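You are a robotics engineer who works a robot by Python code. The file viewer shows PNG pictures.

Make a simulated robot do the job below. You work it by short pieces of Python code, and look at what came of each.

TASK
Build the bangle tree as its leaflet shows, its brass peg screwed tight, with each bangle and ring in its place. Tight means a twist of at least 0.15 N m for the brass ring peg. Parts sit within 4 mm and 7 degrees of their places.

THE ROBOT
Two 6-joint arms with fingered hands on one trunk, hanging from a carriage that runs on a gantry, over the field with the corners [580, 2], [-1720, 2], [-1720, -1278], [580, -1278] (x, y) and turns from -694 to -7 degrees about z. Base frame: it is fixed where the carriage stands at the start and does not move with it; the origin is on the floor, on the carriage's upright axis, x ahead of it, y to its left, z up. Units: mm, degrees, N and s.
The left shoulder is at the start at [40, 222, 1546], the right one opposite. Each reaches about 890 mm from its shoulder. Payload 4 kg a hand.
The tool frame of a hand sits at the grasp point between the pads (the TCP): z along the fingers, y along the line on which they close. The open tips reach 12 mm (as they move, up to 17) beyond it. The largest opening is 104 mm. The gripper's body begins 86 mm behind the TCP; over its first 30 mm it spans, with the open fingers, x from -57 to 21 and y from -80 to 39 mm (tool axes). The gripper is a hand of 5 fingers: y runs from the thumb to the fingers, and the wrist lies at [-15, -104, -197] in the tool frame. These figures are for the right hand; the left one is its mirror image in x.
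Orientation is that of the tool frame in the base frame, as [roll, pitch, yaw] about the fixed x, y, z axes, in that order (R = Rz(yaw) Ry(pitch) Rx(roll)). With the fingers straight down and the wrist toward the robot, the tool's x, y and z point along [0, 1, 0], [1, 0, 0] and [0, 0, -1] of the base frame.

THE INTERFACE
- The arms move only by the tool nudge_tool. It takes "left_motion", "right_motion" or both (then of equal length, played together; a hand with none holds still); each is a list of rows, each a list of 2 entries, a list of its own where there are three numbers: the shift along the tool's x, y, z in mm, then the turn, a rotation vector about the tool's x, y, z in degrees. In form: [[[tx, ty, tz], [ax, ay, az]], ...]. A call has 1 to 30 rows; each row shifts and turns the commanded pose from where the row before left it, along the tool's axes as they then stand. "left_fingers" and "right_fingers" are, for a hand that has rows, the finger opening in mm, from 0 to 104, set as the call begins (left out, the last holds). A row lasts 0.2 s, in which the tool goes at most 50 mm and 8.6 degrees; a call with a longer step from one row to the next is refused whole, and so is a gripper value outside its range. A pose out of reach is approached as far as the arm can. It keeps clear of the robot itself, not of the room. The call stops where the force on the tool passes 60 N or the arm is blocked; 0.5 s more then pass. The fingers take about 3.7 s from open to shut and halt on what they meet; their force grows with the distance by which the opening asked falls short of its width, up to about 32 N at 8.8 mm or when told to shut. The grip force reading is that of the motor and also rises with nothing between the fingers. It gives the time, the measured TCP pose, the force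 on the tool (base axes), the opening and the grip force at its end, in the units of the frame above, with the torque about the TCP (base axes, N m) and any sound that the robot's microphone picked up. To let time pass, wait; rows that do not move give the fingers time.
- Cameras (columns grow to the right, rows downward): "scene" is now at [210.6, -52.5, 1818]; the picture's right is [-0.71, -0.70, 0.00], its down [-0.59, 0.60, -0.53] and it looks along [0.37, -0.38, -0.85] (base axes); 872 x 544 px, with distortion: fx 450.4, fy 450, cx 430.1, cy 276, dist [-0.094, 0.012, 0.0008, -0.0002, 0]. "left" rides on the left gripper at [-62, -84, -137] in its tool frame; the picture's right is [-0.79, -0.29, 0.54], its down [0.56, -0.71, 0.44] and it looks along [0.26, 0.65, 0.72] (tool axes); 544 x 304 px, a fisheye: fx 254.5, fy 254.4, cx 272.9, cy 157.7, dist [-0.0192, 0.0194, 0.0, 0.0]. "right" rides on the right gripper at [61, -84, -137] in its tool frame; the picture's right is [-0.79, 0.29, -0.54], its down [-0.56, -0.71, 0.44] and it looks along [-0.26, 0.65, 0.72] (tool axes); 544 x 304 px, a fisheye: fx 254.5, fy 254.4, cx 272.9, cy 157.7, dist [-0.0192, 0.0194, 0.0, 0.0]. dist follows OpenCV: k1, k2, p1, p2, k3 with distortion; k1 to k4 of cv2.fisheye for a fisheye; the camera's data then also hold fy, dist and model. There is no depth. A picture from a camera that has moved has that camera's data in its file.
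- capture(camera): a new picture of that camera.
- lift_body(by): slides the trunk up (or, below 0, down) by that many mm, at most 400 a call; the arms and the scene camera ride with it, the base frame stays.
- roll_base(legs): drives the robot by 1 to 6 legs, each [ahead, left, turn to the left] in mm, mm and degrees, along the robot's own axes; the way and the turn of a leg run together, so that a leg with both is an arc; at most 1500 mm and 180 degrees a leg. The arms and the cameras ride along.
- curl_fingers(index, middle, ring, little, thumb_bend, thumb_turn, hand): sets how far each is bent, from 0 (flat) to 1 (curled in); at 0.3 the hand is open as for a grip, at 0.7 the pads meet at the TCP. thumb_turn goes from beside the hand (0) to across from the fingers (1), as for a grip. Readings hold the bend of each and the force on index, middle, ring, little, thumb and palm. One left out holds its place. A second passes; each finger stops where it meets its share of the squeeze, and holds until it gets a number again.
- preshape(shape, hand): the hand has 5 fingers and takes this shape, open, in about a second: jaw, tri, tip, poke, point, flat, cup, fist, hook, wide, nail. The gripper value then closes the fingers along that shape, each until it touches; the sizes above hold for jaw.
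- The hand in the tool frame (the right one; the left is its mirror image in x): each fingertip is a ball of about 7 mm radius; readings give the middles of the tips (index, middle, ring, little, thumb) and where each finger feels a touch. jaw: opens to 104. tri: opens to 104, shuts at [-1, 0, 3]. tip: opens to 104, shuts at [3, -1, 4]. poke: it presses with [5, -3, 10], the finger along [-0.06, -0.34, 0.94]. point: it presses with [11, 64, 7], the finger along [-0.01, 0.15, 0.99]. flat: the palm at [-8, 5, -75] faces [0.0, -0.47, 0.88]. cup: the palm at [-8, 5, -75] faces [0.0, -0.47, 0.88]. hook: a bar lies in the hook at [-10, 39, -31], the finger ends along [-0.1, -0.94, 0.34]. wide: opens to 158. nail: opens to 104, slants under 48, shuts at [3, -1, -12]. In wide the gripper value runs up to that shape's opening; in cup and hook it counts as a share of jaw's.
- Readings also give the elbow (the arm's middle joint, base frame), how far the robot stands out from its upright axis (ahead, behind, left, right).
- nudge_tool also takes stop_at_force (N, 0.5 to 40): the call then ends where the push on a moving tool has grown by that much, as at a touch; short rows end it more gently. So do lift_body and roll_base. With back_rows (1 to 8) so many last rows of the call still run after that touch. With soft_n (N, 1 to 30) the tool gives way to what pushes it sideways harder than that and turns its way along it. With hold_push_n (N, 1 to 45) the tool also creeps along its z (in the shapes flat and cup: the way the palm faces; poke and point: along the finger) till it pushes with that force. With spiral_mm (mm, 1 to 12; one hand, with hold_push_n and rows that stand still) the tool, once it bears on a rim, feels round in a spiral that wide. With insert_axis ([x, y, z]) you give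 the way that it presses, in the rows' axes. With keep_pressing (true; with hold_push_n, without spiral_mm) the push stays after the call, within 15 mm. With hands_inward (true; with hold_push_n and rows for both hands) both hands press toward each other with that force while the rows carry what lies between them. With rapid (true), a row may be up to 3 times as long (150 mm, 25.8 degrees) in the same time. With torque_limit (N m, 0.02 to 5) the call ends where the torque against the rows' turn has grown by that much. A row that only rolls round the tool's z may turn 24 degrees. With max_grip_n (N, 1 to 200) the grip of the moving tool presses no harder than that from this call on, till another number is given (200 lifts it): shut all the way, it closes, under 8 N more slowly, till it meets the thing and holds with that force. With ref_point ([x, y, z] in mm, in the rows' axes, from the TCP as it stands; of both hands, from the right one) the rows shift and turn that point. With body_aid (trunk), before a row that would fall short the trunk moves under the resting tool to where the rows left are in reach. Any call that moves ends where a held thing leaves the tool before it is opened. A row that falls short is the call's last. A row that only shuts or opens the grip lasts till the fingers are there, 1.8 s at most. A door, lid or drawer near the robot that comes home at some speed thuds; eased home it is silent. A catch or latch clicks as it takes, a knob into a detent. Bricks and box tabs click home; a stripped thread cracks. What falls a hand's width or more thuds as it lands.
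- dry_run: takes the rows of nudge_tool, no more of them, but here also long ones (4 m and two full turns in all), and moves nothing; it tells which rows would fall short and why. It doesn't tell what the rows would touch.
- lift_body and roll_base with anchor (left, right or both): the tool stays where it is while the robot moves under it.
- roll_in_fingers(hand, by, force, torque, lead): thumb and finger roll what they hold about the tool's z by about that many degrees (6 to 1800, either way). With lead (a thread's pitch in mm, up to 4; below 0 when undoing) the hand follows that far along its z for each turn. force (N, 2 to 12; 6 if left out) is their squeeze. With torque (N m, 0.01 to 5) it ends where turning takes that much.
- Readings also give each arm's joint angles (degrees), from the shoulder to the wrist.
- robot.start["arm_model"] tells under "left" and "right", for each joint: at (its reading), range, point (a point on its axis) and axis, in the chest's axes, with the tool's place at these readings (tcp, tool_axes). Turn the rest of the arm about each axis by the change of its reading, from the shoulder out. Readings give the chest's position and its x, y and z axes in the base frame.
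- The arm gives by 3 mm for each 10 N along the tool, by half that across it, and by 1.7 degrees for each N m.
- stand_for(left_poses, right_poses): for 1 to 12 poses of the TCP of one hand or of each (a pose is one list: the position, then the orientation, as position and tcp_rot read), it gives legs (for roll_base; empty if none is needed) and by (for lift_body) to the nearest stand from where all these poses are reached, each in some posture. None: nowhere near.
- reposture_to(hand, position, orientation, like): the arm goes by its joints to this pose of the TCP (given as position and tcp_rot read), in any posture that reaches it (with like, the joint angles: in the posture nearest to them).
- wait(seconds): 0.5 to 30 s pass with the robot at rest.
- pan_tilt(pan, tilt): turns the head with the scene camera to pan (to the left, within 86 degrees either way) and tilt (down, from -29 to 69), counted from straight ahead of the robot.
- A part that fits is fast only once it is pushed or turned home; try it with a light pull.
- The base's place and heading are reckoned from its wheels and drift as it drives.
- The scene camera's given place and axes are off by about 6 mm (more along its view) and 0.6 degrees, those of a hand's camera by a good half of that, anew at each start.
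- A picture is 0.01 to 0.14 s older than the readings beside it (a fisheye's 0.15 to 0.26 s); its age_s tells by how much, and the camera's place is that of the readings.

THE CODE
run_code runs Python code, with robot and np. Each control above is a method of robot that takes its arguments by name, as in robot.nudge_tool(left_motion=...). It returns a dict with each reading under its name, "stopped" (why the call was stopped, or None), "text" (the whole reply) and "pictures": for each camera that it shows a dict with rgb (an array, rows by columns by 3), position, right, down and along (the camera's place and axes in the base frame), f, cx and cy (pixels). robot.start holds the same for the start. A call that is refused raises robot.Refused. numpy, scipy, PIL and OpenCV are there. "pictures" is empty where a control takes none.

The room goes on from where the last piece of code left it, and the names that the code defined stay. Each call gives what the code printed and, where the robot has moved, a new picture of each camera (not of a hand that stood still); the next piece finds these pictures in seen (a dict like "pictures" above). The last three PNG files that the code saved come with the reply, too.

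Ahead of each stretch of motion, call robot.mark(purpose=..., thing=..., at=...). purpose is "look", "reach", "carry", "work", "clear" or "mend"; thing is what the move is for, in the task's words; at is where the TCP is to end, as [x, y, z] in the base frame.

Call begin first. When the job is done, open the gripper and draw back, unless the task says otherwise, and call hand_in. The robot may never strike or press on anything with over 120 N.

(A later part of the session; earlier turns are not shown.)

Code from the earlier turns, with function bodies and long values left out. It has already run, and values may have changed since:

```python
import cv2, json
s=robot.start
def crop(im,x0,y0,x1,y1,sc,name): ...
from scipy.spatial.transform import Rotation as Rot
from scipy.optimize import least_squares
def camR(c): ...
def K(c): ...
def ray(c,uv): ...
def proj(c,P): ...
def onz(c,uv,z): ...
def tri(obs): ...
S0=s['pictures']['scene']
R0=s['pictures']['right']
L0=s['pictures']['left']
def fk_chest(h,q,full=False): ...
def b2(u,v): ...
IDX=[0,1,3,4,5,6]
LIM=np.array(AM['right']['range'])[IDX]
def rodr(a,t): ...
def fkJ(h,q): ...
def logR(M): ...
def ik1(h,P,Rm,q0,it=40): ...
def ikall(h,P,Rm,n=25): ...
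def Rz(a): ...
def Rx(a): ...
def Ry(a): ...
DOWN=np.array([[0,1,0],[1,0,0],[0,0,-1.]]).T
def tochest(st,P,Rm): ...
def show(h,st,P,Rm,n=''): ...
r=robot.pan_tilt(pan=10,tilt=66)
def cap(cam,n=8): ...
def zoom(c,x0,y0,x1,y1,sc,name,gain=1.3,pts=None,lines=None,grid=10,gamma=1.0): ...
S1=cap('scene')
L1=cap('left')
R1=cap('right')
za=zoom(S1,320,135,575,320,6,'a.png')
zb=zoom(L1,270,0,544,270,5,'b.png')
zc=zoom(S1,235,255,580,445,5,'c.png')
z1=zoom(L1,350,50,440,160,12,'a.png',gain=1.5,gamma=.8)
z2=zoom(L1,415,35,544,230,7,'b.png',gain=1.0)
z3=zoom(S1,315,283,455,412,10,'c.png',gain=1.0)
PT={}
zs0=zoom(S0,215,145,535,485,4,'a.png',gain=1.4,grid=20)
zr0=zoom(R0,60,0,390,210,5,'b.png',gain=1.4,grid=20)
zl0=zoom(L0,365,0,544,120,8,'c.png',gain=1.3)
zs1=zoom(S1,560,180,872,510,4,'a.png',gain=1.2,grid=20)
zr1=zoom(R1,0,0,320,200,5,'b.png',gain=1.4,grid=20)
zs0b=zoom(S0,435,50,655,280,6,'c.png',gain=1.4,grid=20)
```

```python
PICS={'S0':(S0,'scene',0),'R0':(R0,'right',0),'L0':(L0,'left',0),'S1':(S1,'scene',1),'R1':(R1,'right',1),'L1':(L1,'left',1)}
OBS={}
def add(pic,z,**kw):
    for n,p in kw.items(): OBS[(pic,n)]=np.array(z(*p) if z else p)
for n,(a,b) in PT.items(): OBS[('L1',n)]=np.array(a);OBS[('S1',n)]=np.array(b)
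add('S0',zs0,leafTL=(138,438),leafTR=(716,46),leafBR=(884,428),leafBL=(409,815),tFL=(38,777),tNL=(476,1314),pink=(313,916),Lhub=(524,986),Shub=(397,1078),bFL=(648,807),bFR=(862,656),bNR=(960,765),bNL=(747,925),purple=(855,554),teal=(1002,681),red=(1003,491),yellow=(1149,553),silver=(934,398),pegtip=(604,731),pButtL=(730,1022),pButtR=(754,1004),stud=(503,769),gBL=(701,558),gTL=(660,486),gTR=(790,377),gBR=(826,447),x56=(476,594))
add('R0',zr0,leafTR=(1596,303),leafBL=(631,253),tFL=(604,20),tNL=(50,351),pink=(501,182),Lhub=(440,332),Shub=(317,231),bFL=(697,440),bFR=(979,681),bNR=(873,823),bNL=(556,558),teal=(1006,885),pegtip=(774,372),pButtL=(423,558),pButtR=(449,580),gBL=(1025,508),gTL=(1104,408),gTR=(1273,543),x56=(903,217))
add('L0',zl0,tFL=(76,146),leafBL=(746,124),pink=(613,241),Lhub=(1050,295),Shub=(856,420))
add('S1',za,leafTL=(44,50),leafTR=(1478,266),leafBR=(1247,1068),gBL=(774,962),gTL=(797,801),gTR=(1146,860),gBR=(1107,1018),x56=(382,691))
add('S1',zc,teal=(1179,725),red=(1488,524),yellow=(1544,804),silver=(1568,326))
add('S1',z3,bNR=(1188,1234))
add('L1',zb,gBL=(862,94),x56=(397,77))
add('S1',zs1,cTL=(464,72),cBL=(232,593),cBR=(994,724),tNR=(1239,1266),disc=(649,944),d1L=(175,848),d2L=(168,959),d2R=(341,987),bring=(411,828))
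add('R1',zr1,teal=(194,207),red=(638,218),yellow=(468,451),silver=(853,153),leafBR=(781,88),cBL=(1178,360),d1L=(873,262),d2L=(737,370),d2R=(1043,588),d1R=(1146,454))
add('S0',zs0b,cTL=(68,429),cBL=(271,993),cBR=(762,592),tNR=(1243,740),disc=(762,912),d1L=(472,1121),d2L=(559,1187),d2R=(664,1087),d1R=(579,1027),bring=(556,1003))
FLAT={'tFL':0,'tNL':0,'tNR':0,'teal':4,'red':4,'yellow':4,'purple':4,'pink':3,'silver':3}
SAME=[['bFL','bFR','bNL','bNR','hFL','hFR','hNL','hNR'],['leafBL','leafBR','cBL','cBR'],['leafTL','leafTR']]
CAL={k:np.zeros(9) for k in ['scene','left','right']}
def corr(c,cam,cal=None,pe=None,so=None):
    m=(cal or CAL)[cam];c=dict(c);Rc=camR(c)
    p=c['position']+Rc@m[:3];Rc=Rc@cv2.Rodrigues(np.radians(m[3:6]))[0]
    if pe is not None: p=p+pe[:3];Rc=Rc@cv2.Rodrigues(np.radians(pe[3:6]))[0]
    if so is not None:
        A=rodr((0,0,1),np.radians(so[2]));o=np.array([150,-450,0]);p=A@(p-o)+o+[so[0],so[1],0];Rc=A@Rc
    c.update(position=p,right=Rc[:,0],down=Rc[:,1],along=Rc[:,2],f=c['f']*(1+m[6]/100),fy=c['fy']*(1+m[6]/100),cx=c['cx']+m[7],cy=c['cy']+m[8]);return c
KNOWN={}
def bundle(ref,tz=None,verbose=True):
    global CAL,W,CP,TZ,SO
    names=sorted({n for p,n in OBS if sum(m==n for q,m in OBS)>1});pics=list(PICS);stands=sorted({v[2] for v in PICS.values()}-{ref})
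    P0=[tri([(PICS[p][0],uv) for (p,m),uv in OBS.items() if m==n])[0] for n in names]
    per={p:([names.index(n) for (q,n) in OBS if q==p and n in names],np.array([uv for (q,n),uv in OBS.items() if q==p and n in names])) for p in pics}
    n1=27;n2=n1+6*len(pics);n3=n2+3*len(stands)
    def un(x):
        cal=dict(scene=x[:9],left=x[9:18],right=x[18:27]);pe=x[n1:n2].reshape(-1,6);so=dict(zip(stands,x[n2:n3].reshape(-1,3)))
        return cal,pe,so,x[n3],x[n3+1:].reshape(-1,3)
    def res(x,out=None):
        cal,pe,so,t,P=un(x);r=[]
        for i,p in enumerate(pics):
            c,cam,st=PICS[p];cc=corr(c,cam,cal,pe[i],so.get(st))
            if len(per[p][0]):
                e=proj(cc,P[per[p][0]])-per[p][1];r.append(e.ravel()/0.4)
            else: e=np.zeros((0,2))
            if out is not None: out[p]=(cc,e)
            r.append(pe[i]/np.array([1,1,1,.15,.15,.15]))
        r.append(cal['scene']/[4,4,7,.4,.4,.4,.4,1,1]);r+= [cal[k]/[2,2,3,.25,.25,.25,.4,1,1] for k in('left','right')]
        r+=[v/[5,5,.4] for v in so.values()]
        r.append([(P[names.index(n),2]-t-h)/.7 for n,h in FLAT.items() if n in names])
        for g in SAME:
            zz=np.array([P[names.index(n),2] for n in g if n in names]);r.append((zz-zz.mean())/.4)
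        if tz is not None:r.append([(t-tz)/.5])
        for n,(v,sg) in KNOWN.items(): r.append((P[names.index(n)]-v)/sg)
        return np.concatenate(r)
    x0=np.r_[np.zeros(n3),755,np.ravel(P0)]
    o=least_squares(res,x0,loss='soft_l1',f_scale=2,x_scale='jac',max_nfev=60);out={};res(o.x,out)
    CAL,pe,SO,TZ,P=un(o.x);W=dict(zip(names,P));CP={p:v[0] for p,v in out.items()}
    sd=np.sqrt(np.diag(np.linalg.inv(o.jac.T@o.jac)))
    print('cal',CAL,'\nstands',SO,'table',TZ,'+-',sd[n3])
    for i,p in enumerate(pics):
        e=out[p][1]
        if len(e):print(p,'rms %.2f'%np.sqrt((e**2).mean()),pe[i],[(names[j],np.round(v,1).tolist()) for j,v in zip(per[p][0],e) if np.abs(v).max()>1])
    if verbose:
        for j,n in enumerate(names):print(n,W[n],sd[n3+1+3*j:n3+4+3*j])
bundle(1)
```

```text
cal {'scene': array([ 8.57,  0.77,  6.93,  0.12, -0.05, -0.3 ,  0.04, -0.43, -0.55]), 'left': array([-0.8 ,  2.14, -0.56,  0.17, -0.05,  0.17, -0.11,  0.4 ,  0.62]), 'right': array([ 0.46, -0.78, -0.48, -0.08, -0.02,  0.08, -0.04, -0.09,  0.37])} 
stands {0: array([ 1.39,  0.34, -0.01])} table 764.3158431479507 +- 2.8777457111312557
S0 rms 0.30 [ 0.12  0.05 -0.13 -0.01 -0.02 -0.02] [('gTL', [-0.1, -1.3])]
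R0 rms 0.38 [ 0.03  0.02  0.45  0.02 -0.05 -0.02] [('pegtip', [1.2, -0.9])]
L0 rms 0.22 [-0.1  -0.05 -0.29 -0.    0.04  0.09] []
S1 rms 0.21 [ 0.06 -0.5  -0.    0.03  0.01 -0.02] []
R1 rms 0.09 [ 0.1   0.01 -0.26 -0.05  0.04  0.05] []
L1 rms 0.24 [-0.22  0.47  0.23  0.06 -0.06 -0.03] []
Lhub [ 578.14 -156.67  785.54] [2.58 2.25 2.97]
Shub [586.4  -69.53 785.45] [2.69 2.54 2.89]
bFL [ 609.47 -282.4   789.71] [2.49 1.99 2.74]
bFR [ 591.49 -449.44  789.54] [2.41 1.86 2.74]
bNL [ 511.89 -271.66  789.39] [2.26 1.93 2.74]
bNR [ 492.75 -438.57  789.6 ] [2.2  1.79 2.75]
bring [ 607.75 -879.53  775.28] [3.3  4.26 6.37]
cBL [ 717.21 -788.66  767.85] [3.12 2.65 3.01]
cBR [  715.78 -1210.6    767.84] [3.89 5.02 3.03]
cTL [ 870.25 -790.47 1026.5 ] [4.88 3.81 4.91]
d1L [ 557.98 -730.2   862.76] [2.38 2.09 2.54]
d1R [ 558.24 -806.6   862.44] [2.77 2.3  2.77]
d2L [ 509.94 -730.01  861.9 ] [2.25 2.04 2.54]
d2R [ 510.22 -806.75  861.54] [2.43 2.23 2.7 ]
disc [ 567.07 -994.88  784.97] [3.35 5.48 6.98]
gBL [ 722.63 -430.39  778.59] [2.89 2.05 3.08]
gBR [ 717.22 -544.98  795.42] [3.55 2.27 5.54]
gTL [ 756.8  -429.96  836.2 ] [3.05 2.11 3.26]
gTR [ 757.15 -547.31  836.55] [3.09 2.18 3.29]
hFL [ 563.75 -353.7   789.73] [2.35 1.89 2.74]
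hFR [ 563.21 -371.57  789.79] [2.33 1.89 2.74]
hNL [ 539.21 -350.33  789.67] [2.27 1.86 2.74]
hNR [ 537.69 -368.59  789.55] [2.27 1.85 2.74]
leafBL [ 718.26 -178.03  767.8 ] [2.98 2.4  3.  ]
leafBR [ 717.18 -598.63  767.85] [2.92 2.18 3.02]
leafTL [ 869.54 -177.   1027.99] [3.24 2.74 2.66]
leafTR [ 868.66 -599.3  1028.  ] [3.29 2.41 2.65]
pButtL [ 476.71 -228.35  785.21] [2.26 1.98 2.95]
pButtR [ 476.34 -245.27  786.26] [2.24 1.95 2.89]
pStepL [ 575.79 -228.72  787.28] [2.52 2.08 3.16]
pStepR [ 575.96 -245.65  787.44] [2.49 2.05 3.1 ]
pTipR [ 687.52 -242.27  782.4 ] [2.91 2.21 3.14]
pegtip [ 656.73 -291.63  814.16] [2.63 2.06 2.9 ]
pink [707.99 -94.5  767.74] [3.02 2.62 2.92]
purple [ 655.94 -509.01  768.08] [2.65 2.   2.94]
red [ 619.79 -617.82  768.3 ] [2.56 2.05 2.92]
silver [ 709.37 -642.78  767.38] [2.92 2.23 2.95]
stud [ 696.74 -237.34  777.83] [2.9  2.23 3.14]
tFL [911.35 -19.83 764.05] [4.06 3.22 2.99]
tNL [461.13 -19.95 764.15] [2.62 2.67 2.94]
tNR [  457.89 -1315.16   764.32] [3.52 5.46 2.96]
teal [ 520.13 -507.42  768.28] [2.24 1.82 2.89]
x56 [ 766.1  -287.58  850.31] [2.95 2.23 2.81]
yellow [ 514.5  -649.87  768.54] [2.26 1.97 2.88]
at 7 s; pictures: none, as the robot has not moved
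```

```python
from scipy.ndimage import map_coordinates, gaussian_filter
def box_edges(lo,hi):
    E=[]
    for ax in range(3):
        o=[i for i in range(3) if i!=ax]
        for a in (lo[o[0]],hi[o[0]]):
            for b in (lo[o[1]],hi[o[1]]):
                p=np.zeros(3);p[o[0]]=a;p[o[1]]=b;q=p.copy();p[ax]=lo[ax];q[ax]=hi[ax];E.append((p,q))
    return E
def rect_edges(a,b,z):
    c=[(-a,-b,z),(a,-b,z),(a,b,z),(-a,b,z)];return [(np.array(c[i],float),np.array(c[(i+1)%4],float)) for i in range(4)]
def occluded(pts,cam,boxes,eps=0.15):
    d=cam-pts;occ=np.zeros(len(pts),bool)
    for lo,hi in boxes:
        with np.errstate(divide='ignore',invalid='ignore'):
            t1=(np.array(lo)+eps-pts)/d;t2=(np.array(hi)-eps-pts)/d
        tn=np.nanmax(np.minimum(t1,t2),1);tf=np.nanmin(np.maximum(t1,t2),1);occ|=(tn<tf)&(tf>0)
    return occ
# models: local frame as built (z up, x across the base, y along the bars)
def m_post(d):
    B=[((-d['a1']/2,-d['b1']/2,0),(d['a1']/2,d['b1']/2,d['h1'])),((-d['a2']/2,-d['b2']/2,d['h1']),(d['a2']/2,d['b2']/2,d['h2'])),((-d['a3']/2,-d['b3']/2,d['h2']),(d['a3']/2,d['b3']/2,d['h3']))]
    E=box_edges(*B[0])
    for b in B[1:]: E+=[e for i,e in enumerate(box_edges(*b)) if i>=8 or i%2==1]
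    return np.array(E),B
def m_bar(d):
    B=[((-d['a']/2,-d['b']/2,0),(d['a']/2,d['b']/2,d['h'])),((-d['w']/2,d['b']/2,d['z0']),(d['w']/2,d['l'],d['z1'])),((-d['w']/2,-d['l'],d['z0']),(d['w']/2,-d['b']/2,d['z1']))]
    E=box_edges(*B[0])+rect_edges(d['ha']/2,d['hb']/2,d['h'])+box_edges(*B[1])[4:8]+box_edges(*B[2])[4:8]
    return np.array(E),B
def m_base(d):
    return np.array(rect_edges(d['a']/2,d['b']/2,0)+rect_edges(d['ha']/2,d['hb']/2,0)),[]
def pose_of(d,R0): return np.array([d['x'],d['y'],d['z']]),cv2.Rodrigues(np.radians([d['rx'],d['ry'],0.]))[0]@rodr((0,0,1),np.radians(d['rz']))@R0
def wire(model,d,R0,c=None):
    E,B=model(d);P,Rm=pose_of(d,R0);out=[]
    for a,b in E:
        q=a+np.linspace(0,1,12)[:,None]*(b-a)
        if c is not None: q=q[~occluded(q,Rm.T@(c['position']-P),B)]
        if len(q)>2: out.append(q@Rm.T+P)
    return out
def efit(model,d,R0,cams,free,prior=None,rads=(3,2,1.5,1.2),masks=None,thr=4,quiet=False):
    d=dict(d);d0=dict(d);prior=prior or {}
    for rad in rads:
        E,B=model(d);P,Rm=pose_of(d,R0);data=[]
        for ci,c in enumerate(cams):
            im=c.get('rgbf',c['rgb']).astype(np.float32)
            ua=proj(c,E[:,0]@Rm.T+P);ub=proj(c,E[:,1]@Rm.T+P);ln=np.linalg.norm(ua-ub,axis=1)
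            ei=np.concatenate([[i]*max(1,int(l/1.5)) for i,l in enumerate(ln)]).astype(int)
            t=np.concatenate([np.linspace(min(.5,1.5/max(l,.1)),max(.5,1-1.5/max(l,.1)),max(1,int(l/1.5))) for l in ln])
            q=E[ei,0]+t[:,None]*(E[ei,1]-E[ei,0]);ok=~occluded(q,Rm.T@(c['position']-P),B)
            u=proj(c,q@Rm.T+P);tn=proj(c,(q+0.01*(E[ei,1]-E[ei,0]))@Rm.T+P)-u;tn/=np.linalg.norm(tn,axis=1)[:,None]+1e-12;nn=np.c_[-tn[:,1],tn[:,0]]
            ok&=(u[:,0]>3)&(u[:,0]<im.shape[1]-4)&(u[:,1]>3)&(u[:,1]<im.shape[0]-4)
            if c['model']=='fisheye': ok&=np.hypot(u[:,0]-272.9,u[:,1]-157.7)<279
            if masks and masks[ci] is not None: ok&=masks[ci](u)
            ss=np.arange(-rad-.5,rad+.51,.125);g=u[:,None]+ss[None,:,None]*nn[:,None]
            pr=np.stack([map_coordinates(gaussian_filter(im[...,k],.5),[g[...,1],g[...,0]],order=3,mode='nearest') for k in range(3)],-1)
            gr=np.linalg.norm(pr[:,8:]-pr[:,:-8],axis=2);sc=ss[4:-4];j=gr.argmax(1)
            ok&=(j>0)&(j<len(sc)-1)&(gr.max(1)>thr)
            data.append((c,ei[ok],t[ok],(u+sc[j][:,None]*nn)[ok],nn[ok],np.minimum(1,gr.max(1)[ok]/15)))
        def res(x):
            dd=dict(d);dd.update(zip(free,x));E,B=model(dd);P,Rm=pose_of(dd,R0);r=[]
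            for c,ei,t,m,nn,w in data:
                if len(ei): r.append(((proj(c,(E[ei,0]+t[:,None]*(E[ei,1]-E[ei,0]))@Rm.T+P)-m)*nn).sum(1)*w/.4)
            r.append([(dd[k]-d0[k])/prior.get(k,5) for k in free]);return np.concatenate(r)
        o=least_squares(res,[d[k] for k in free],loss='cauchy');d.update(zip(free,o.x))
    if not quiet:print({k:round(float(d[k]),2) for k in free},'n',[len(x[1]) for x in data],'mad %.2f'%(np.median(np.abs(o.fun))*.4))
    return d
I3=np.eye(3);LIE=Ry(90)
post=dict(x=476.5,y=-237,z=775.3,rx=0,ry=0,rz=0,a1=22,b1=17,h1=99.5,a2=18,b2=13.5,h2=192,a3=13,b3=10,h3=212)
cs=[CP['L1'],CP['S1'],CP['L0'],CP['R0'],CP['S0']]
post=efit(m_post,post,LIE,cs,['x','y','z','rz','a1','b1','h1','a2','b2','h2','a3','b3','h3'],rads=(1.5,1.5,1.2,1))
lbar=efit(m_bar,dict(x=578,y=-156.7,z=764.5,rx=0,ry=0,rz=91.5,a=30,b=25,h=21,ha=19,hb=14,w=12,l=76,z0=3,z1=18),I3,cs,['x','y','z','rz','a','b','h','ha','hb','w','z0','z1'],rads=(1.5,1.5,1.2,1))
sbar=efit(m_bar,dict(x=586.4,y=-69.5,z=764.5,rx=0,ry=0,rz=80,a=25,b=22,h=21,ha=14,hb=11,w=12,l=60,z0=3,z1=18),I3,cs,['x','y','z','rz','a','b','h','ha','hb','w','z0','z1'],rads=(1.5,1.5,1.2,1))
base=efit(m_base,dict(x=551,y=-360.8,z=789.6,rx=0,ry=0,rz=-6.4,a=99,b=168,ha=24,hb=18),I3,cs[:2],['x','y','rz','a','b','ha','hb'],rads=(1.5,1.5,1.2,1))
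for nm,p,bx,sc in [('a.png','L1',(275,40,544,270),6),('b.png','L0',(430,0,544,90),10)]:
    c=CP[p];zoom(c,*bx,sc,nm,gain=1.1,lines=wire(m_post,post,LIE,c)+wire(m_bar,lbar,I3,c)+wire(m_bar,sbar,I3,c)+wire(m_base,base,I3,c))
```

```text
{'x': 476.21, 'y': -236.62, 'z': 775.71, 'rz': -0.24, 'a1': 24.98, 'b1': 17.85, 'h1': 99.04, 'a2': 20.1, 'b2': 13.56, 'h2': 189.77, 'a3': 15.25, 'b3': 9.72, 'h3': 211.21} n [369, 231, 80, 165, 168] mad 0.13
{'x': 578.47, 'y': -156.18, 'z': 763.51, 'rz': 91.7, 'a': 29.61, 'b': 23.87, 'h': 21.01, 'ha': 19.81, 'hb': 13.9, 'w': 12.15, 'z0': 16.28, 'z1': 16.64} n [363, 230, 130, 162, 187] mad 0.13
{'x': 586.5, 'y': -69.34, 'z': 763.79, 'rz': 80.7, 'a': 24.17, 'b': 19.77, 'h': 20.7, 'ha': 13.89, 'hb': 9.65, 'w': 12.13, 'z0': 4.44, 'z1': 16.09} n [208, 131, 92, 75, 126] mad 0.13
{'x': 551.0, 'y': -360.18, 'rz': -6.25, 'a': 99.35, 'b': 169.15, 'ha': 24.78, 'hb': 18.42} n [225, 204] mad 0.13
at 7 s; pictures: a.png, b.png
```

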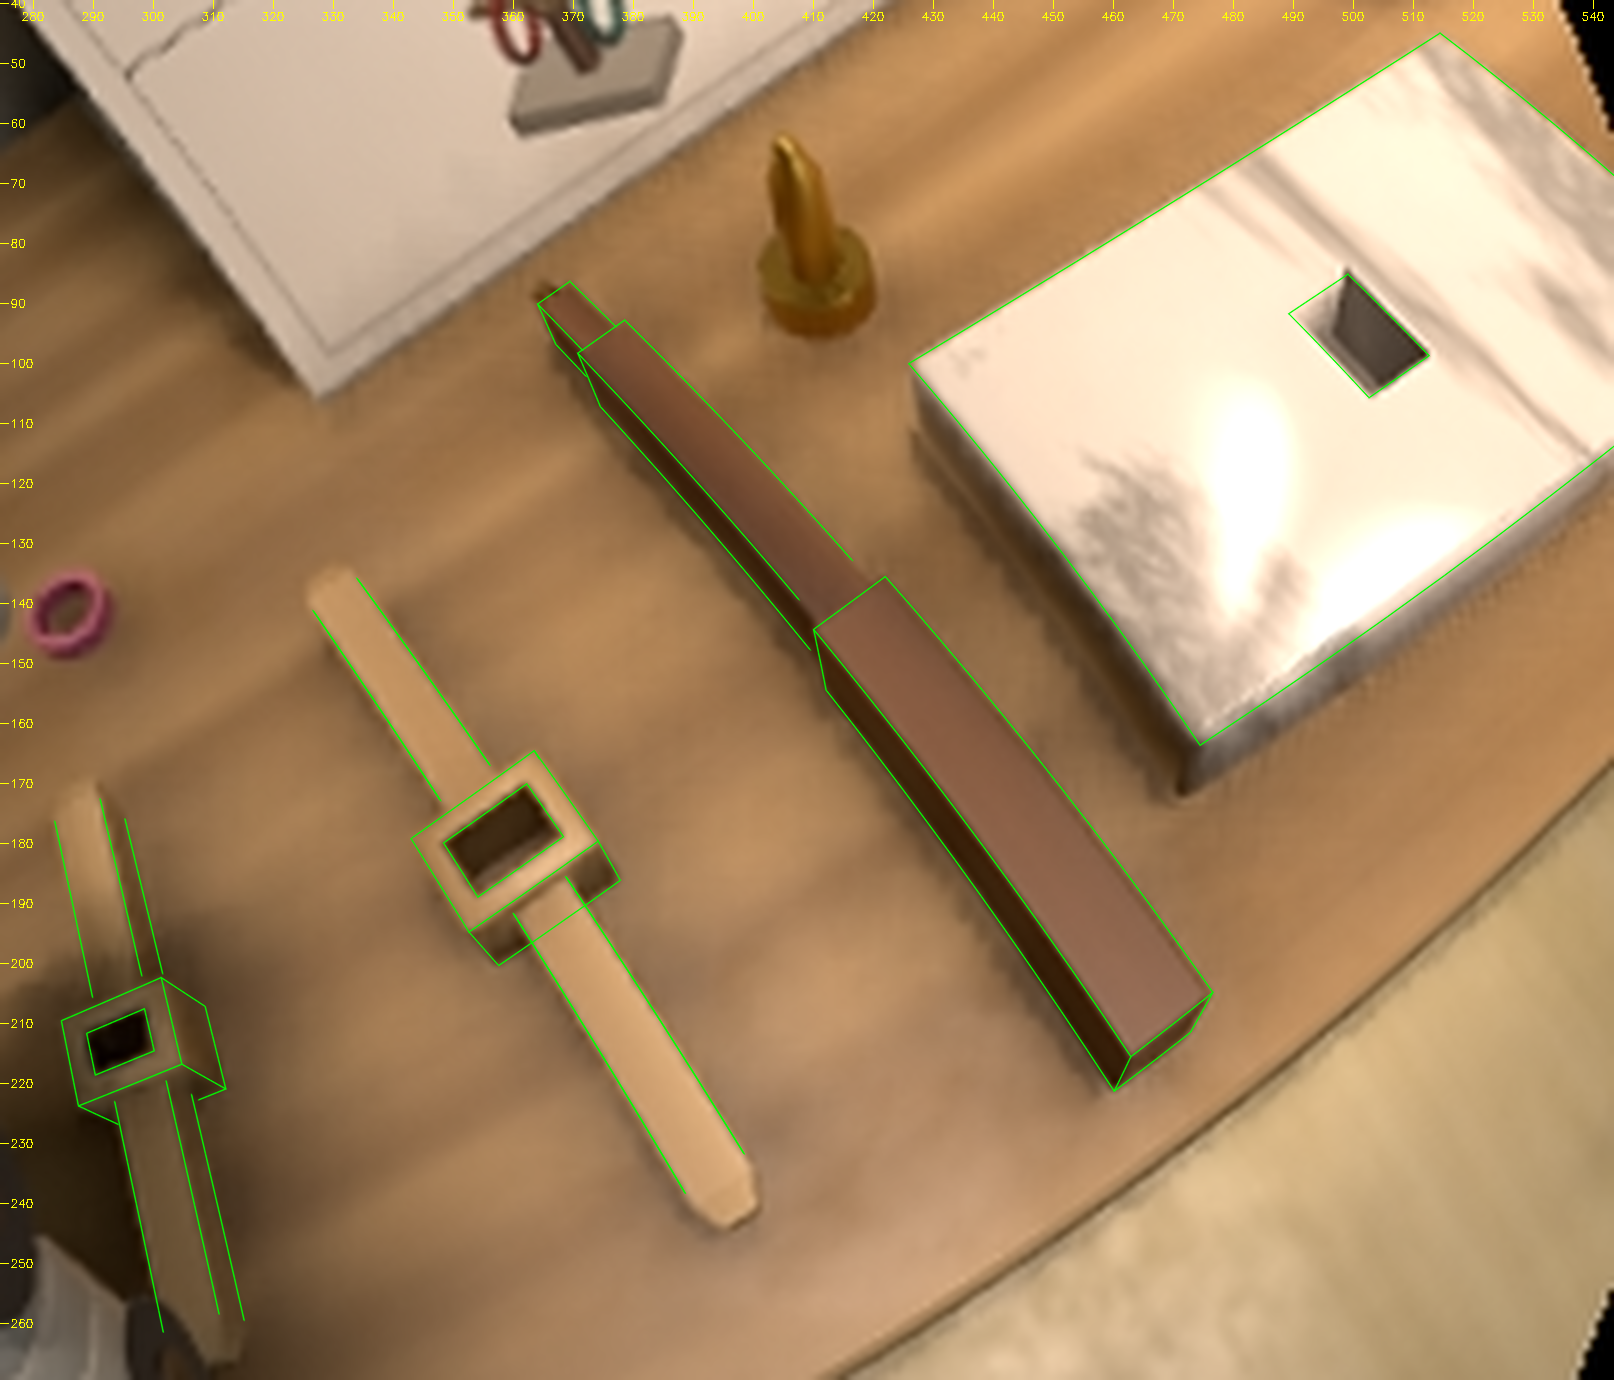

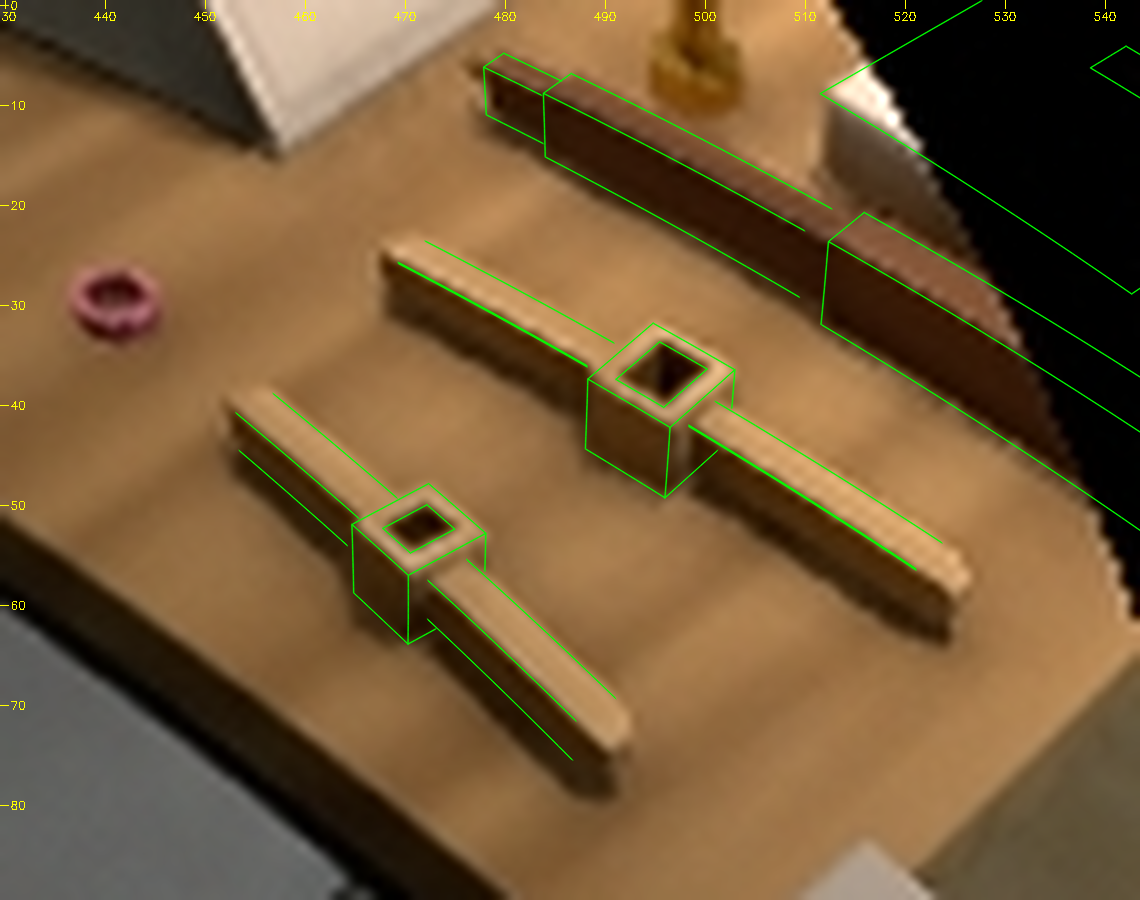

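```python
from scipy.spatial.transform import Slerp
last=r
def pose(h,r=None):
    r=r or last;return np.array(r[h+'_position'],float),Rot.from_euler('xyz',r[h+'_tcp_rot'],degrees=True).as_matrix()
def joints(h,r=None): return np.array((r or last)[h+'_joint angles'])[IDX]
def stand(r=None):
    r=r or last;a=r['chest axes'][0];return (*r['chest position'],np.degrees(np.arctan2(a[1],a[0])))
def interp(p0,wps,dl=40,da=8):
    out=[];P,Rm=p0
    for w in wps:
        Q,Rq=np.array(w[0],float),w[1];l=w[2] if len(w)>2 else dl
        rv=Rot.from_matrix(Rm.T@Rq).as_rotvec();n=max(1,int(np.ceil(max(np.linalg.norm(Q-P)/l,np.degrees(np.linalg.norm(rv))/da))))
        for i in range(1,n+1): out.append((P+(Q-P)*i/n,Rm@Rot.from_rotvec(rv*i/n).as_matrix()))
        P,Rm=Q,Rq
    return out
def sim(h,st,q,wps,p0=None,verbose=True):
    if p0 is None:
        p,rr,_,_=fkJ(h,q);A=Rz(st[3]);p0=(A@p+st[:3],A@rr)
    good=True;worst=99
    for w in wps:
        em=0;dq=0;sv=9;mg=99
        for P,Rm in interp(p0,[w],20,4):
            q2,e=ik1(h,*tochest(st,P,Rm),q);dq=max(dq,np.abs(q2-q).max());q=q2;em=max(em,e)
            _,_,J,ps=fkJ(h,q);sv=min(sv,np.linalg.svd(J)[1][-1]);mg=min(mg,(q-LIM[:,0]).min(),(LIM[:,1]-q).min())
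        p0=(np.array(w[0],float),w[1]);good&=em<2e-3;worst=min(worst,mg)
        A=Rz(st[3])
        if verbose:print('  q',np.round(q).astype(int),'err %.3f dq %.0f sv %.2f margin %.0f'%(em,dq,sv,mg),'elbow',np.round(A@ps[2]+st[:3]),'wrist',np.round(A@ps[4]+st[:3]))
    return good,q,worst
Rpick=Ry(8)@Rz(90-.24)@DOWN;Rplace=Rz(-6.25)@Ry(-90)@Ry(8)@Rz(90)@DOWN
print(Rpick,Rplace)
wps=[((560,-236,860),Rpick),((564,-236.6,782),Rpick),((560,-236,860),Rpick),((551,-360,910),Rplace),((551,-360,858),Rplace),((490,-353,880),Rplace)]
for st in [stand(),(147,-520,1396,0),(100,-520,1396,0),(147,-560,1396,0),(100,-456,1396,0)]:
    print(st);sim('left',st,joints('left'),wps)
```

```text
[[-0.99  0.   -0.14]
 [ 0.    1.    0.  ]
 [ 0.14 -0.   -0.99]] [[-0.14  0.11  0.98]
 [ 0.02  0.99 -0.11]
 [-0.99  0.   -0.14]]
(147.3, -456.3, 1396.6, np.float64(0.18334586862300745))
  q [  8 -20  75 -57 -94  93] err 0.000 dq 5 sv 0.35 margin 3 elbow [ 262. -353. 1082.] wrist [ 572. -340. 1058.]
  q [ 11 -17  57 -53 -85 105] err 0.000 dq 5 sv 0.35 margin 3 elbow [ 281. -333. 1080.] wrist [ 576. -341.  980.]
  q [  8 -20  75 -57 -94  93] err 0.000 dq 5 sv 0.38 margin 3 elbow [ 262. -353. 1082.] wrist [ 572. -340. 1058.]
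  q [ -25  -22   78 -146  -44  172] err 0.868 dq 10 sv 0.25 margin 0 elbow [  80. -360. 1094.] wrist [ 339. -431.  932.]
  q [ -19  -18   64 -146  -51  172] err 0.961 dq 5 sv 0.32 margin 0 elbow [ 109. -340. 1078.] wrist [ 338. -429.  884.]
  q [ -31  -19   77 -150  -48  172] err 1.007 dq 3 sv 0.33 margin 0 elbow [  45. -348. 1103.] wrist [ 278. -421.  906.]
(147, -520, 1396, 0)
  q [  8 -12  79 -49 -95  89] err 0.000 dq 5 sv 0.35 margin 11 elbow [ 262. -371. 1067.] wrist [ 572. -340. 1058.]
  q [ 10 -10  61 -47 -85 100] err 0.000 dq 5 sv 0.37 margin 11 elbow [ 278. -359. 1068.] wrist [ 576. -341.  980.]
  q [  8 -12  79 -49 -95  89] err 0.000 dq 5 sv 0.40 margin 11 elbow [ 262. -371. 1067.] wrist [ 572. -340. 1058.]
  q [ -26  -14   82 -137  -40  172] err 0.838 dq 11 sv 0.23 margin 0 elbow [  70. -380. 1082.] wrist [ 339. -431.  933.]
  q [ -21  -11   70 -139  -46  172] err 0.958 dq 4 sv 0.34 margin 0 elbow [  94. -364. 1070.] wrist [ 338. -429.  886.]
  q [ -32  -12   81 -141  -44  172] err 0.990 dq 3 sv 0.34 margin 0 elbow [  33. -366. 1095.] wrist [ 278. -421.  908.]
(100, -520, 1396, 0)
  q [ 16 -11  68 -47 -94  92] err 0.000 dq 5 sv 0.35 margin 12 elbow [ 262. -363. 1080.] wrist [ 572. -340. 1058.]
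  q [ 20  -9  48 -46 -83 103] err 0.000 dq 6 sv 0.30 margin 12 elbow [ 283. -353. 1087.] wrist [ 576. -341.  980.]
  q [ 16 -11  68 -47 -94  92] err 0.000 dq 6 sv 0.33 margin 12 elbow [ 262. -363. 1080.] wrist [ 572. -340. 1058.]
  q [ -18  -13   77 -134  -40  172] err 0.776 dq 10 sv 0.24 margin 0 elbow [  65. -377. 1069.] wrist [ 339. -433.  931.]
  q [ -14  -11   64 -137  -46  172] err 0.916 dq 4 sv 0.32 margin 0 elbow [  89. -362. 1061.] wrist [ 338. -430.  884.]
  q [ -25  -11   77 -138  -43  172] err 0.924 dq 3 sv 0.33 margin 0 elbow [  23. -365. 1078.] wrist [ 278. -423.  906.]
(147, -560, 1396, 0)
  q [  8  -7  80 -44 -95  87] err 0.000 dq 4 sv 0.35 margin 16 elbow [ 262. -380. 1062.] wrist [ 572. -340. 1058.]
  q [ 10  -6  62 -43 -84  98] err 0.000 dq 5 sv 0.38 margin 16 elbow [ 277. -373. 1065.] wrist [ 576. -341.  980.]
  q [  8  -7  80 -44 -95  87] err 0.000 dq 5 sv 0.41 margin 16 elbow [ 262. -380. 1062.] wrist [ 572. -340. 1058.]
  q [ -26   -9   84 -131  -39  172] err 0.823 dq 11 sv 0.22 margin 0 elbow [  66. -388. 1077.] wrist [ 339. -432.  933.]
  q [ -22   -7   72 -135  -44  172] err 0.960 dq 4 sv 0.33 margin 0 elbow [  89. -376. 1067.] wrist [ 338. -429.  887.]
  q [ -32   -6   83 -136  -43  172] err 0.982 dq 3 sv 0.34 margin 0 elbow [  29. -374. 1091.] wrist [ 278. -422.  909.]
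(100, -456, 1396, 0)
  q [ 17 -18  65 -53 -95  96] err 0.000 dq 5 sv 0.36 margin 5 elbow [ 262. -340. 1091.] wrist [ 572. -340. 1058.]
  q [ 21 -15  44 -50 -84 108] err 0.000 dq 6 sv 0.27 margin 6 elbow [ 288. -324. 1097.] wrist [ 576. -341.  980.]
  q [ 17 -18  65 -53 -95  96] err 0.000 dq 6 sv 0.31 margin 5 elbow [ 262. -340. 1091.] wrist [ 572. -340. 1058.]
  q [ -17  -21   72 -142  -45  172] err 0.797 dq 9 sv 0.26 margin 0 elbow [  75. -355. 1079.] wrist [ 339. -432.  930.]
  q [ -12  -17   58 -142  -51  172] err 0.915 dq 5 sv 0.30 margin 0 elbow [ 104. -336. 1068.] wrist [ 338. -430.  883.]
  q [ -24  -19   72 -146  -48  172] err 0.935 dq 4 sv 0.31 margin 0 elbow [  35. -345. 1087.] wrist [ 278. -423.  905.]
at 7 s; pictures: none, as the robot has not moved
```

```python
for tl in (0,10):
  Rpick=Ry(tl)@Rz(-90-.24)@DOWN;Rplace=Rz(-6.25)@Ry(-90)@Ry(tl)@Rz(-90)@DOWN
  wps=[((556,-236,840),Rpick),((556,-236.6,782),Rpick),((551,-360,910),Rplace),((551,-360,850),Rplace),((490,-353,870),Rplace)]
  for st in [stand(),(147,-456,1300,0),(147,-456,1230,0),(60,-456,1230,0)]:
    print(tl,st)
    q0,_=ik1('left',*tochest(st,*pose('left')),joints('left'))
    sim('left',st,q0,wps)
  show('left',stand(),(551,-360,850),Rplace)
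```

```text
0 (147.3, -456.3, 1396.6, np.float64(0.18334586862300745))
  q [  7   8  91  45 -97 -85] err 0.000 dq 5 sv 0.35 margin 18 elbow [ 256. -186. 1062.] wrist [ 571. -132. 1037.]
  q [  9   7  78  43 -89 -93] err 0.000 dq 5 sv 0.39 margin 21 elbow [ 268. -194. 1063.] wrist [ 571. -132.  979.]
  q [ -24    1  104  101  -44 -172] err 0.382 dq 7 sv 0.23 margin 0 elbow [  76. -225. 1070.] wrist [ 365. -236.  928.]
  q [ -19    2   90  111  -47 -172] err 0.613 dq 5 sv 0.23 margin 0 elbow [ 103. -220. 1062.] wrist [ 364. -238.  874.]
  q [ -30    4  100  113  -46 -172] err 0.626 dq 3 sv 0.24 margin 0 elbow [  43. -210. 1083.] wrist [ 303. -231.  894.]
0 (147, -456, 1300, 0)
  q [   7   11  108   51 -108  -72] err 0.000 dq 4 sv 0.19 margin 7 elbow [ 259. -166.  969.] wrist [ 571. -132. 1037.]
  q [   6    9   99   47 -101  -80] err 0.000 dq 3 sv 0.39 margin 9 elbow [ 254. -179.  966.] wrist [ 571. -132.  979.]
  q [ -29   -3  125   82  -45 -171] err 0.000 dq 7 sv 0.24 margin 1 elbow [  49. -248.  984.] wrist [ 366. -235.  925.]
  q [ -26    0  112   94  -43 -172] err 0.232 dq 4 sv 0.23 margin 0 elbow [  63. -230.  978.] wrist [ 366. -235.  866.]
  q [ -37    3  122   98  -42 -172] err 0.278 dq 3 sv 0.21 margin 0 elbow [   6. -215. 1007.] wrist [ 305. -229.  886.]
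0 (147, -456, 1230, 0)
  q [  10   15  117   59 -114  -60] err 0.000 dq 5 sv 0.08 margin 1 elbow [ 277. -146.  908.] wrist [ 571. -132. 1037.]
  q [   8   12  110   52 -109  -70] err 0.000 dq 3 sv 0.33 margin 2 elbow [ 262. -163.  900.] wrist [ 571. -132.  979.]
  q [ -29   -8  137   68  -52 -157] err 0.000 dq 6 sv 0.25 margin 4 elbow [  48. -281.  918.] wrist [ 366. -235.  925.]
  q [ -29   -3  127   79  -46 -169] err 0.000 dq 4 sv 0.25 margin 3 elbow [  48. -252.  914.] wrist [ 366. -235.  865.]
  q [ -40    0  136   84  -44 -172] err 0.000 dq 3 sv 0.22 margin 0 elbow [ -11. -235.  947.] wrist [ 305. -228.  885.]
0 (60, -456, 1230, 0)
  q [  25    9   97   51 -114  -69] err 0.000 dq 4 sv 0.24 margin 1 elbow [ 270. -177.  935.] wrist [ 571. -132. 1037.]
  q [  23    8   89   47 -108  -76] err 0.000 dq 3 sv 0.42 margin 3 elbow [ 259. -185.  927.] wrist [ 571. -132.  979.]
  q [ -14   -7  126   64  -52 -151] err 0.000 dq 6 sv 0.29 margin 9 elbow [  49. -276.  891.] wrist [ 366. -235.  925.]
  q [ -14   -4  116   75  -46 -163] err 0.000 dq 4 sv 0.26 margin 9 elbow [  46. -255.  890.] wrist [ 366. -235.  865.]
  q [ -25   -3  128   75  -46 -162] err 0.000 dq 3 sv 0.25 margin 9 elbow [ -16. -250.  905.] wrist [ 305. -228.  885.]
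 left [[-16, -4, 63, -58, 56, -54], [-18, 3, 86, 114, -48, 150]]
10 (147.3, -456.3, 1396.6, np.float64(0.18334586862300745))
  q [  13    7   82   45 -103  -82] err 0.000 dq 4 sv 0.35 margin 12 elbow [ 293. -191. 1071.] wrist [ 606. -132. 1032.]
  q [ 16   6  68  42 -94 -90] err 0.000 dq 5 sv 0.32 margin 15 elbow [ 309. -198. 1075.] wrist [ 606. -132.  974.]
  q [ -25   -2  111   80  -45 -171] err 0.000 dq 7 sv 0.25 margin 1 elbow [  70. -248. 1072.] wrist [ 372. -235.  959.]
  q [ -21    0   97   93  -43 -172] err 0.240 dq 5 sv 0.23 margin 0 elbow [  94. -234. 1064.] wrist [ 371. -236.  900.]
  q [ -31    2  107   95  -43 -172] err 0.255 dq 3 sv 0.23 margin 0 elbow [  34. -224. 1087.] wrist [ 310. -229.  920.]
10 (147, -456, 1300, 0)
  q [  13   10  100   53 -115  -67] err 0.000 dq 4 sv 0.19 margin 0 elbow [ 292. -173.  976.] wrist [ 606. -132. 1032.]
  q [  12    8   90   47 -108  -76] err 0.000 dq 4 sv 0.41 margin 2 elbow [ 289. -184.  974.] wrist [ 606. -132.  974.]
  q [ -28   -8  130   63  -52 -153] err 0.000 dq 6 sv 0.28 margin 9 elbow [  54. -282.  985.] wrist [ 372. -235.  959.]
  q [ -27   -4  119   73  -47 -164] err 0.000 dq 4 sv 0.27 margin 8 elbow [  61. -258.  980.] wrist [ 372. -235.  899.]
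  q [ -37   -2  128   77  -46 -166] err 0.000 dq 3 sv 0.25 margin 6 elbow [   2. -248. 1009.] wrist [ 311. -228.  919.]
10 (147, -456, 1230, 0)
  q [  16   13  110   61 -115  -55] err 0.137 dq 5 sv 0.08 margin 0 elbow [ 307. -154.  916.] wrist [ 606. -131. 1033.]
  q [  13   10  102   54 -115  -65] err 0.103 dq 3 sv 0.37 margin 0 elbow [ 293. -171.  907.] wrist [ 606. -132.  974.]
  q [ -27  -14  141   53  -63 -143] err 0.000 dq 5 sv 0.23 margin 1 elbow [  64. -319.  919.] wrist [ 372. -235.  959.]
  q [ -28   -9  131   62  -54 -151] err 0.000 dq 3 sv 0.27 margin 6 elbow [  55. -286.  916.] wrist [ 372. -235.  899.]
  q [ -39   -8  141   65  -53 -154] err 0.000 dq 3 sv 0.24 margin 3 elbow [  -6. -279.  947.] wrist [ 311. -228.  919.]
10 (60, -456, 1230, 0)
  q [  31    8   87   52 -115  -65] err 0.105 dq 4 sv 0.24 margin 0 elbow [ 299. -183.  952.] wrist [ 606. -131. 1032.]
  q [  29    7   79   47 -113  -74] err 0.058 dq 3 sv 0.36 margin 0 elbow [ 291. -191.  945.] wrist [ 606. -132.  974.]
  q [ -11  -11  129   50  -61 -137] err 0.000 dq 5 sv 0.31 margin 3 elbow [  65. -301.  893.] wrist [ 372. -235.  959.]
  q [ -13   -8  120   58  -54 -146] err 0.000 dq 3 sv 0.31 margin 13 elbow [  53. -280.  891.] wrist [ 372. -235.  899.]
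  q [ -23   -8  132   58  -55 -145] err 0.000 dq 3 sv 0.29 margin 12 elbow [  -6. -281.  905.] wrist [ 311. -228.  919.]
 left [[-18, -4, 72, -69, 48, -37]]
at 7 s; pictures: none, as the robot has not moved
```

```python
LOG=[]
def rep(r,hs):
    global last
    last=r;LOG.append(r)
    print('t',r['time_s'],'stopped:',r['stopped'])
    for h in hs: print(' ',h,r[h+'_position'],r[h+'_tcp_rot'],'F',r[h+'_ft_force'],'M',r[h+'_moment'],'open',r[h+'_opening'],'grip',r[h+'_grasp_force'],r[h+'_finger forces'],'\n   tips',r[h+'_fingertips'],'q',r[h+'_joint angles'])
    known=set(s.keys())
    for l in r['text'].split('\n'):
        if l.split(':')[0] not in known: print('   |',l)
    return r
def torows(p0,ps):
    rows=[];P,Rm=p0
    for Q,Rq in ps:
        rows.append([(Rm.T@(Q-P)).round(3).tolist(),np.degrees(Rot.from_matrix(Rm.T@Rq).as_rotvec()).round(3).tolist()]);P,Rm=Q,Rq
    return rows
def smooth(p0,wps,dl=42,da=7.8,blend=1.2):
    # dense path in row-time, corners rounded by a moving average
    T=[0];Ps=[p0[0]];Rs=[p0[1]]
    for w in wps:
        l=w[2] if len(w)>2 else dl
        T.append(T[-1]+max(1e-3,np.linalg.norm(np.array(w[0])-Ps[-1])/l,np.degrees(Rot.from_matrix(Rs[-1].T@w[1]).magnitude())/da));Ps.append(np.array(w[0],float));Rs.append(w[1])
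    T=np.array(T);Ps=np.array(Ps);sl=Slerp(T,Rot.from_matrix(Rs));n=int(np.ceil(T[-1]+blend));out=[]
    for t in np.linspace(0,T[-1]+blend,n+1)[1:]:
        tt=np.clip(np.linspace(t-blend,t,15),0,T[-1])
        out.append((np.array([np.interp(tt,T,Ps[:,k]).mean() for k in range(3)]),sl(tt).mean().as_matrix()))
    return out
ZR=[[0,0,0],[0,0,0]]
def go(h,wps,fingers=None,dl=42,da=7.8,blend=1.2,pre=0,post_=0,dry=False,**kw):
    p0=pose(h);rows=[ZR]*pre+torows(p0,smooth(p0,wps,dl,da,blend))+[ZR]*post_
    if dry:
        print(len(rows),robot.dry_run(**{h+'_motion':rows[:30]})['text']);return
    for i in range(0,len(rows),30):
        a={h+'_motion':rows[i:i+30]}
        if fingers is not None and i==0:a[h+'_fingers']=fingers
        r=robot.nudge_tool(**a,**kw)
        if r['stopped']:break
    return rep(r,[h])
def nud(h,rows,fingers=None,**kw):
    a={h+'_motion':rows}
    if fingers is not None:a[h+'_fingers']=fingers
    return rep(robot.nudge_tool(**a,**kw),[h])
def shift(h,d,n=1,fingers=None,post_=0,pre=0,**kw):
    v=(pose(h)[1].T@np.array(d,float)/n).round(3).tolist();return nud(h,[ZR]*pre+[[v,[0,0,0]]]*n+[ZR]*post_,fingers,**kw)
def mark(p,t,a): robot.mark(purpose=p,thing=t,at=[round(float(v),1) for v in a])
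Rpick=Rz(-90-.24)@DOWN
mark('reach','post of the bangle tree',(554,-236.6,782))
rep(robot.preshape(shape='tri',hand='left'),['left'])
go('left',[((554,-236.6,835),Rpick)],fingers=34)
L2=cap('left');S2=cap('scene',4)
c=corr(L2,'left');zl2=zoom(c,0,0,544,304,3,'a.png',gain=1.1,grid=20,lines=wire(m_post,post,LIE,c)+wire(m_bar,lbar,I3,c)+wire(m_bar,sbar,I3,c)+wire(m_base,base,I3,c))
```

```text
t 8.0 stopped: None
  left [529.1, -106.4, 908.5] [-180.0, -0.1, 90.3] F [0.1, 0.3, 0.7] M [0.01, -0.04, -0.01] open 103.5 grip 0.0 [0.0, 0.0, 0.1, 0.0, 0.0, 0.0] 
   tips [[-11.2, 57.8, 3.3], [10.3, 59.1, 3.7], [26.0, -6.8, -50.9], [42.2, -9.4, -56.3], [-0.8, -58.6, 2.6]] q [-19.8, 21.3, 0.0, 119.5, 13.0, -61.4, 11.7]
t 11.1 stopped: None
  left [553.5, -237.0, 837.0] [179.7, -0.2, -0.5] F [-0.1, 0.6, -0.8] M [-0.02, 0.0, 0.0] open 35.3 grip 0.0 [0.0, 0.0, 0.1, 0.1, 0.0, 0.1] 
   tips [[-8.4, 23.7, 3.6], [9.8, 24.2, 4.0], [25.8, -7.4, -55.2], [41.9, -8.8, -62.0], [-0.2, -25.4, 3.3]] q [6.1, 7.9, 0.0, 91.4, 45.4, -96.1, -85.9]
   | left joints allow a turn about the tool's z of: [30.0, -90.0]
at 11 s; pictures: scene, left, a.png
```

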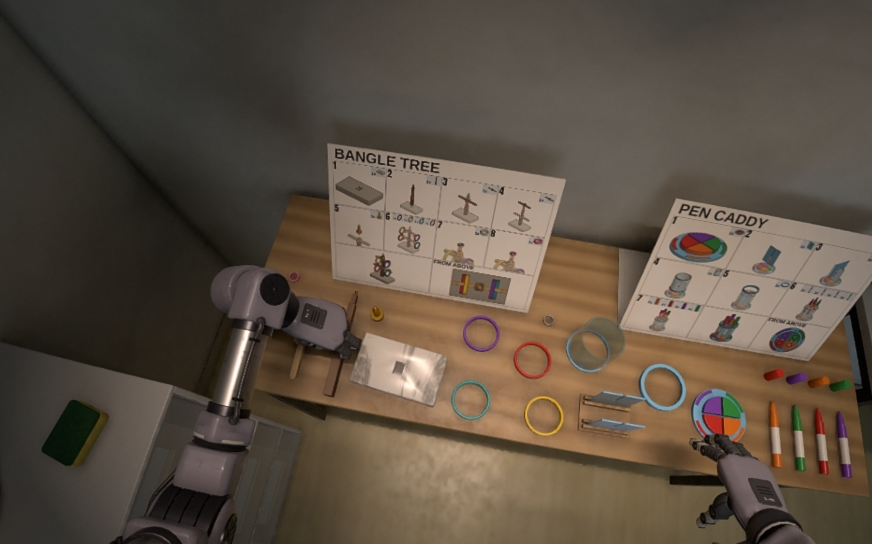

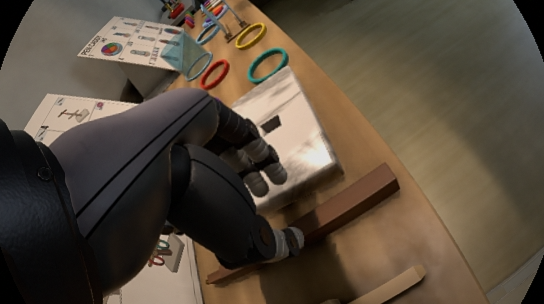

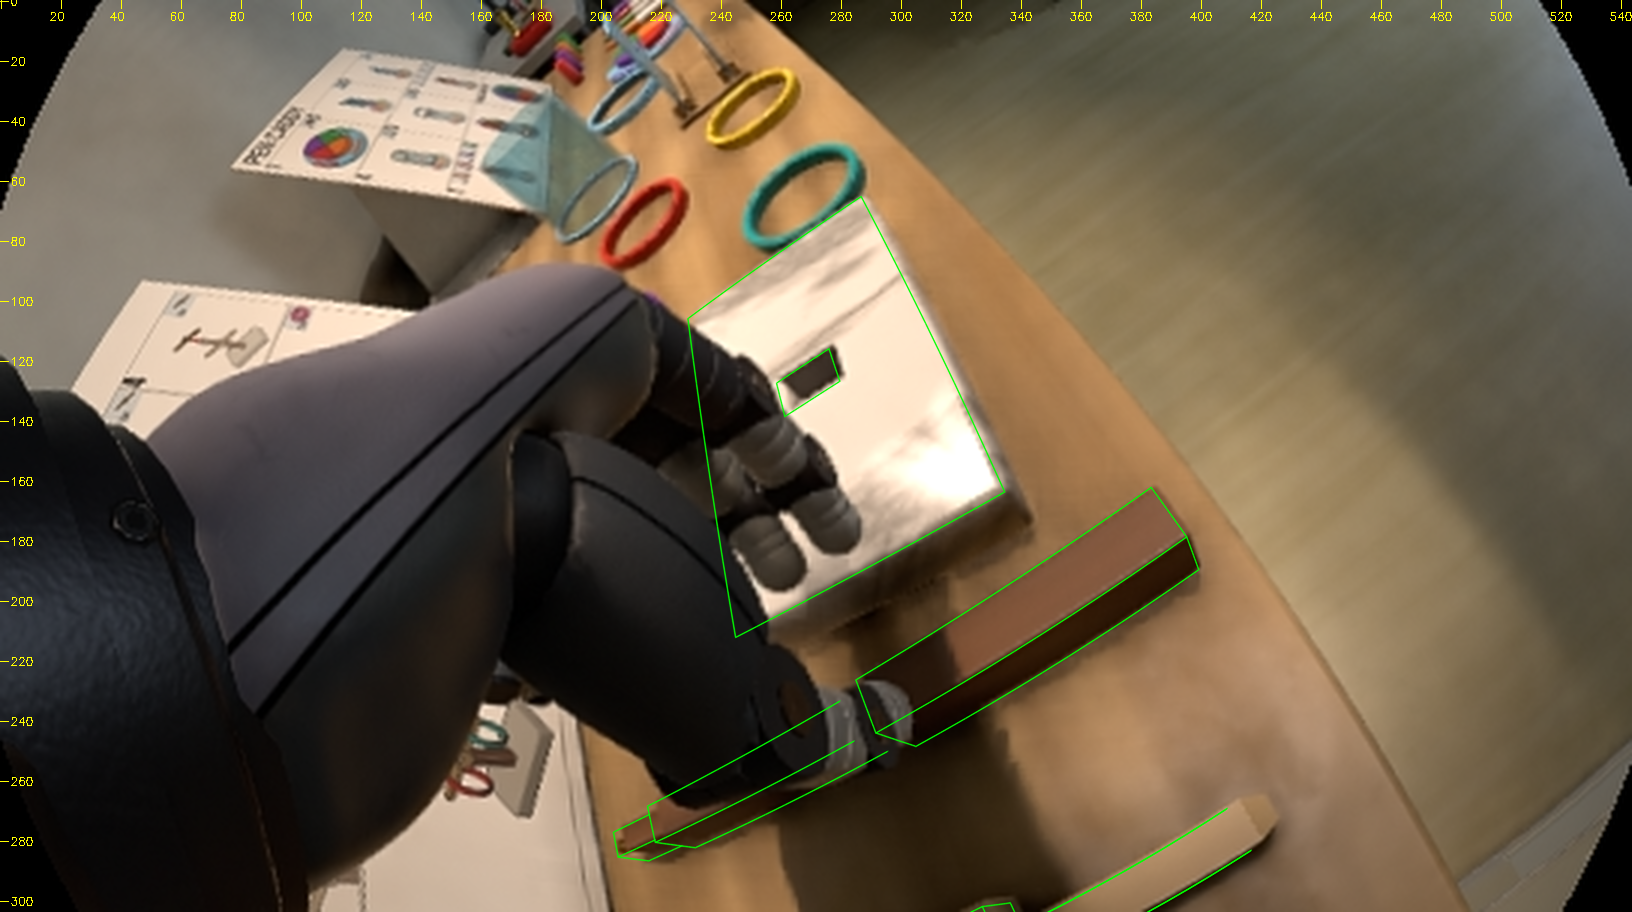

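```python
def tipsW(h,r=None):
    P,Rm=pose(h,r);return np.array((r or last)[h+'_fingertips'])@Rm.T+P
def ball(c,C,rad):
    d=C-c['position'];d/=np.linalg.norm(d);a=np.cross(d,[0.1,0.2,1]);a/=np.linalg.norm(a);b=np.cross(d,a);t=np.linspace(0,2*np.pi,40)
    return C+rad*(np.outer(np.cos(t),a)+np.outer(np.sin(t),b))
c=corr(L2,'left')
zl2=zoom(c,195,15,435,295,5,'a.png',gain=1.1,grid=20,gamma=.8,lines=[ball(c,t,7) for t in tipsW('left')[[0,1,4]]])
zl2b=zoom(c,30,0,260,120,6,'b.png',gain=1.1,grid=20)
```

```text
at 11 s; pictures: a.png, b.png
```

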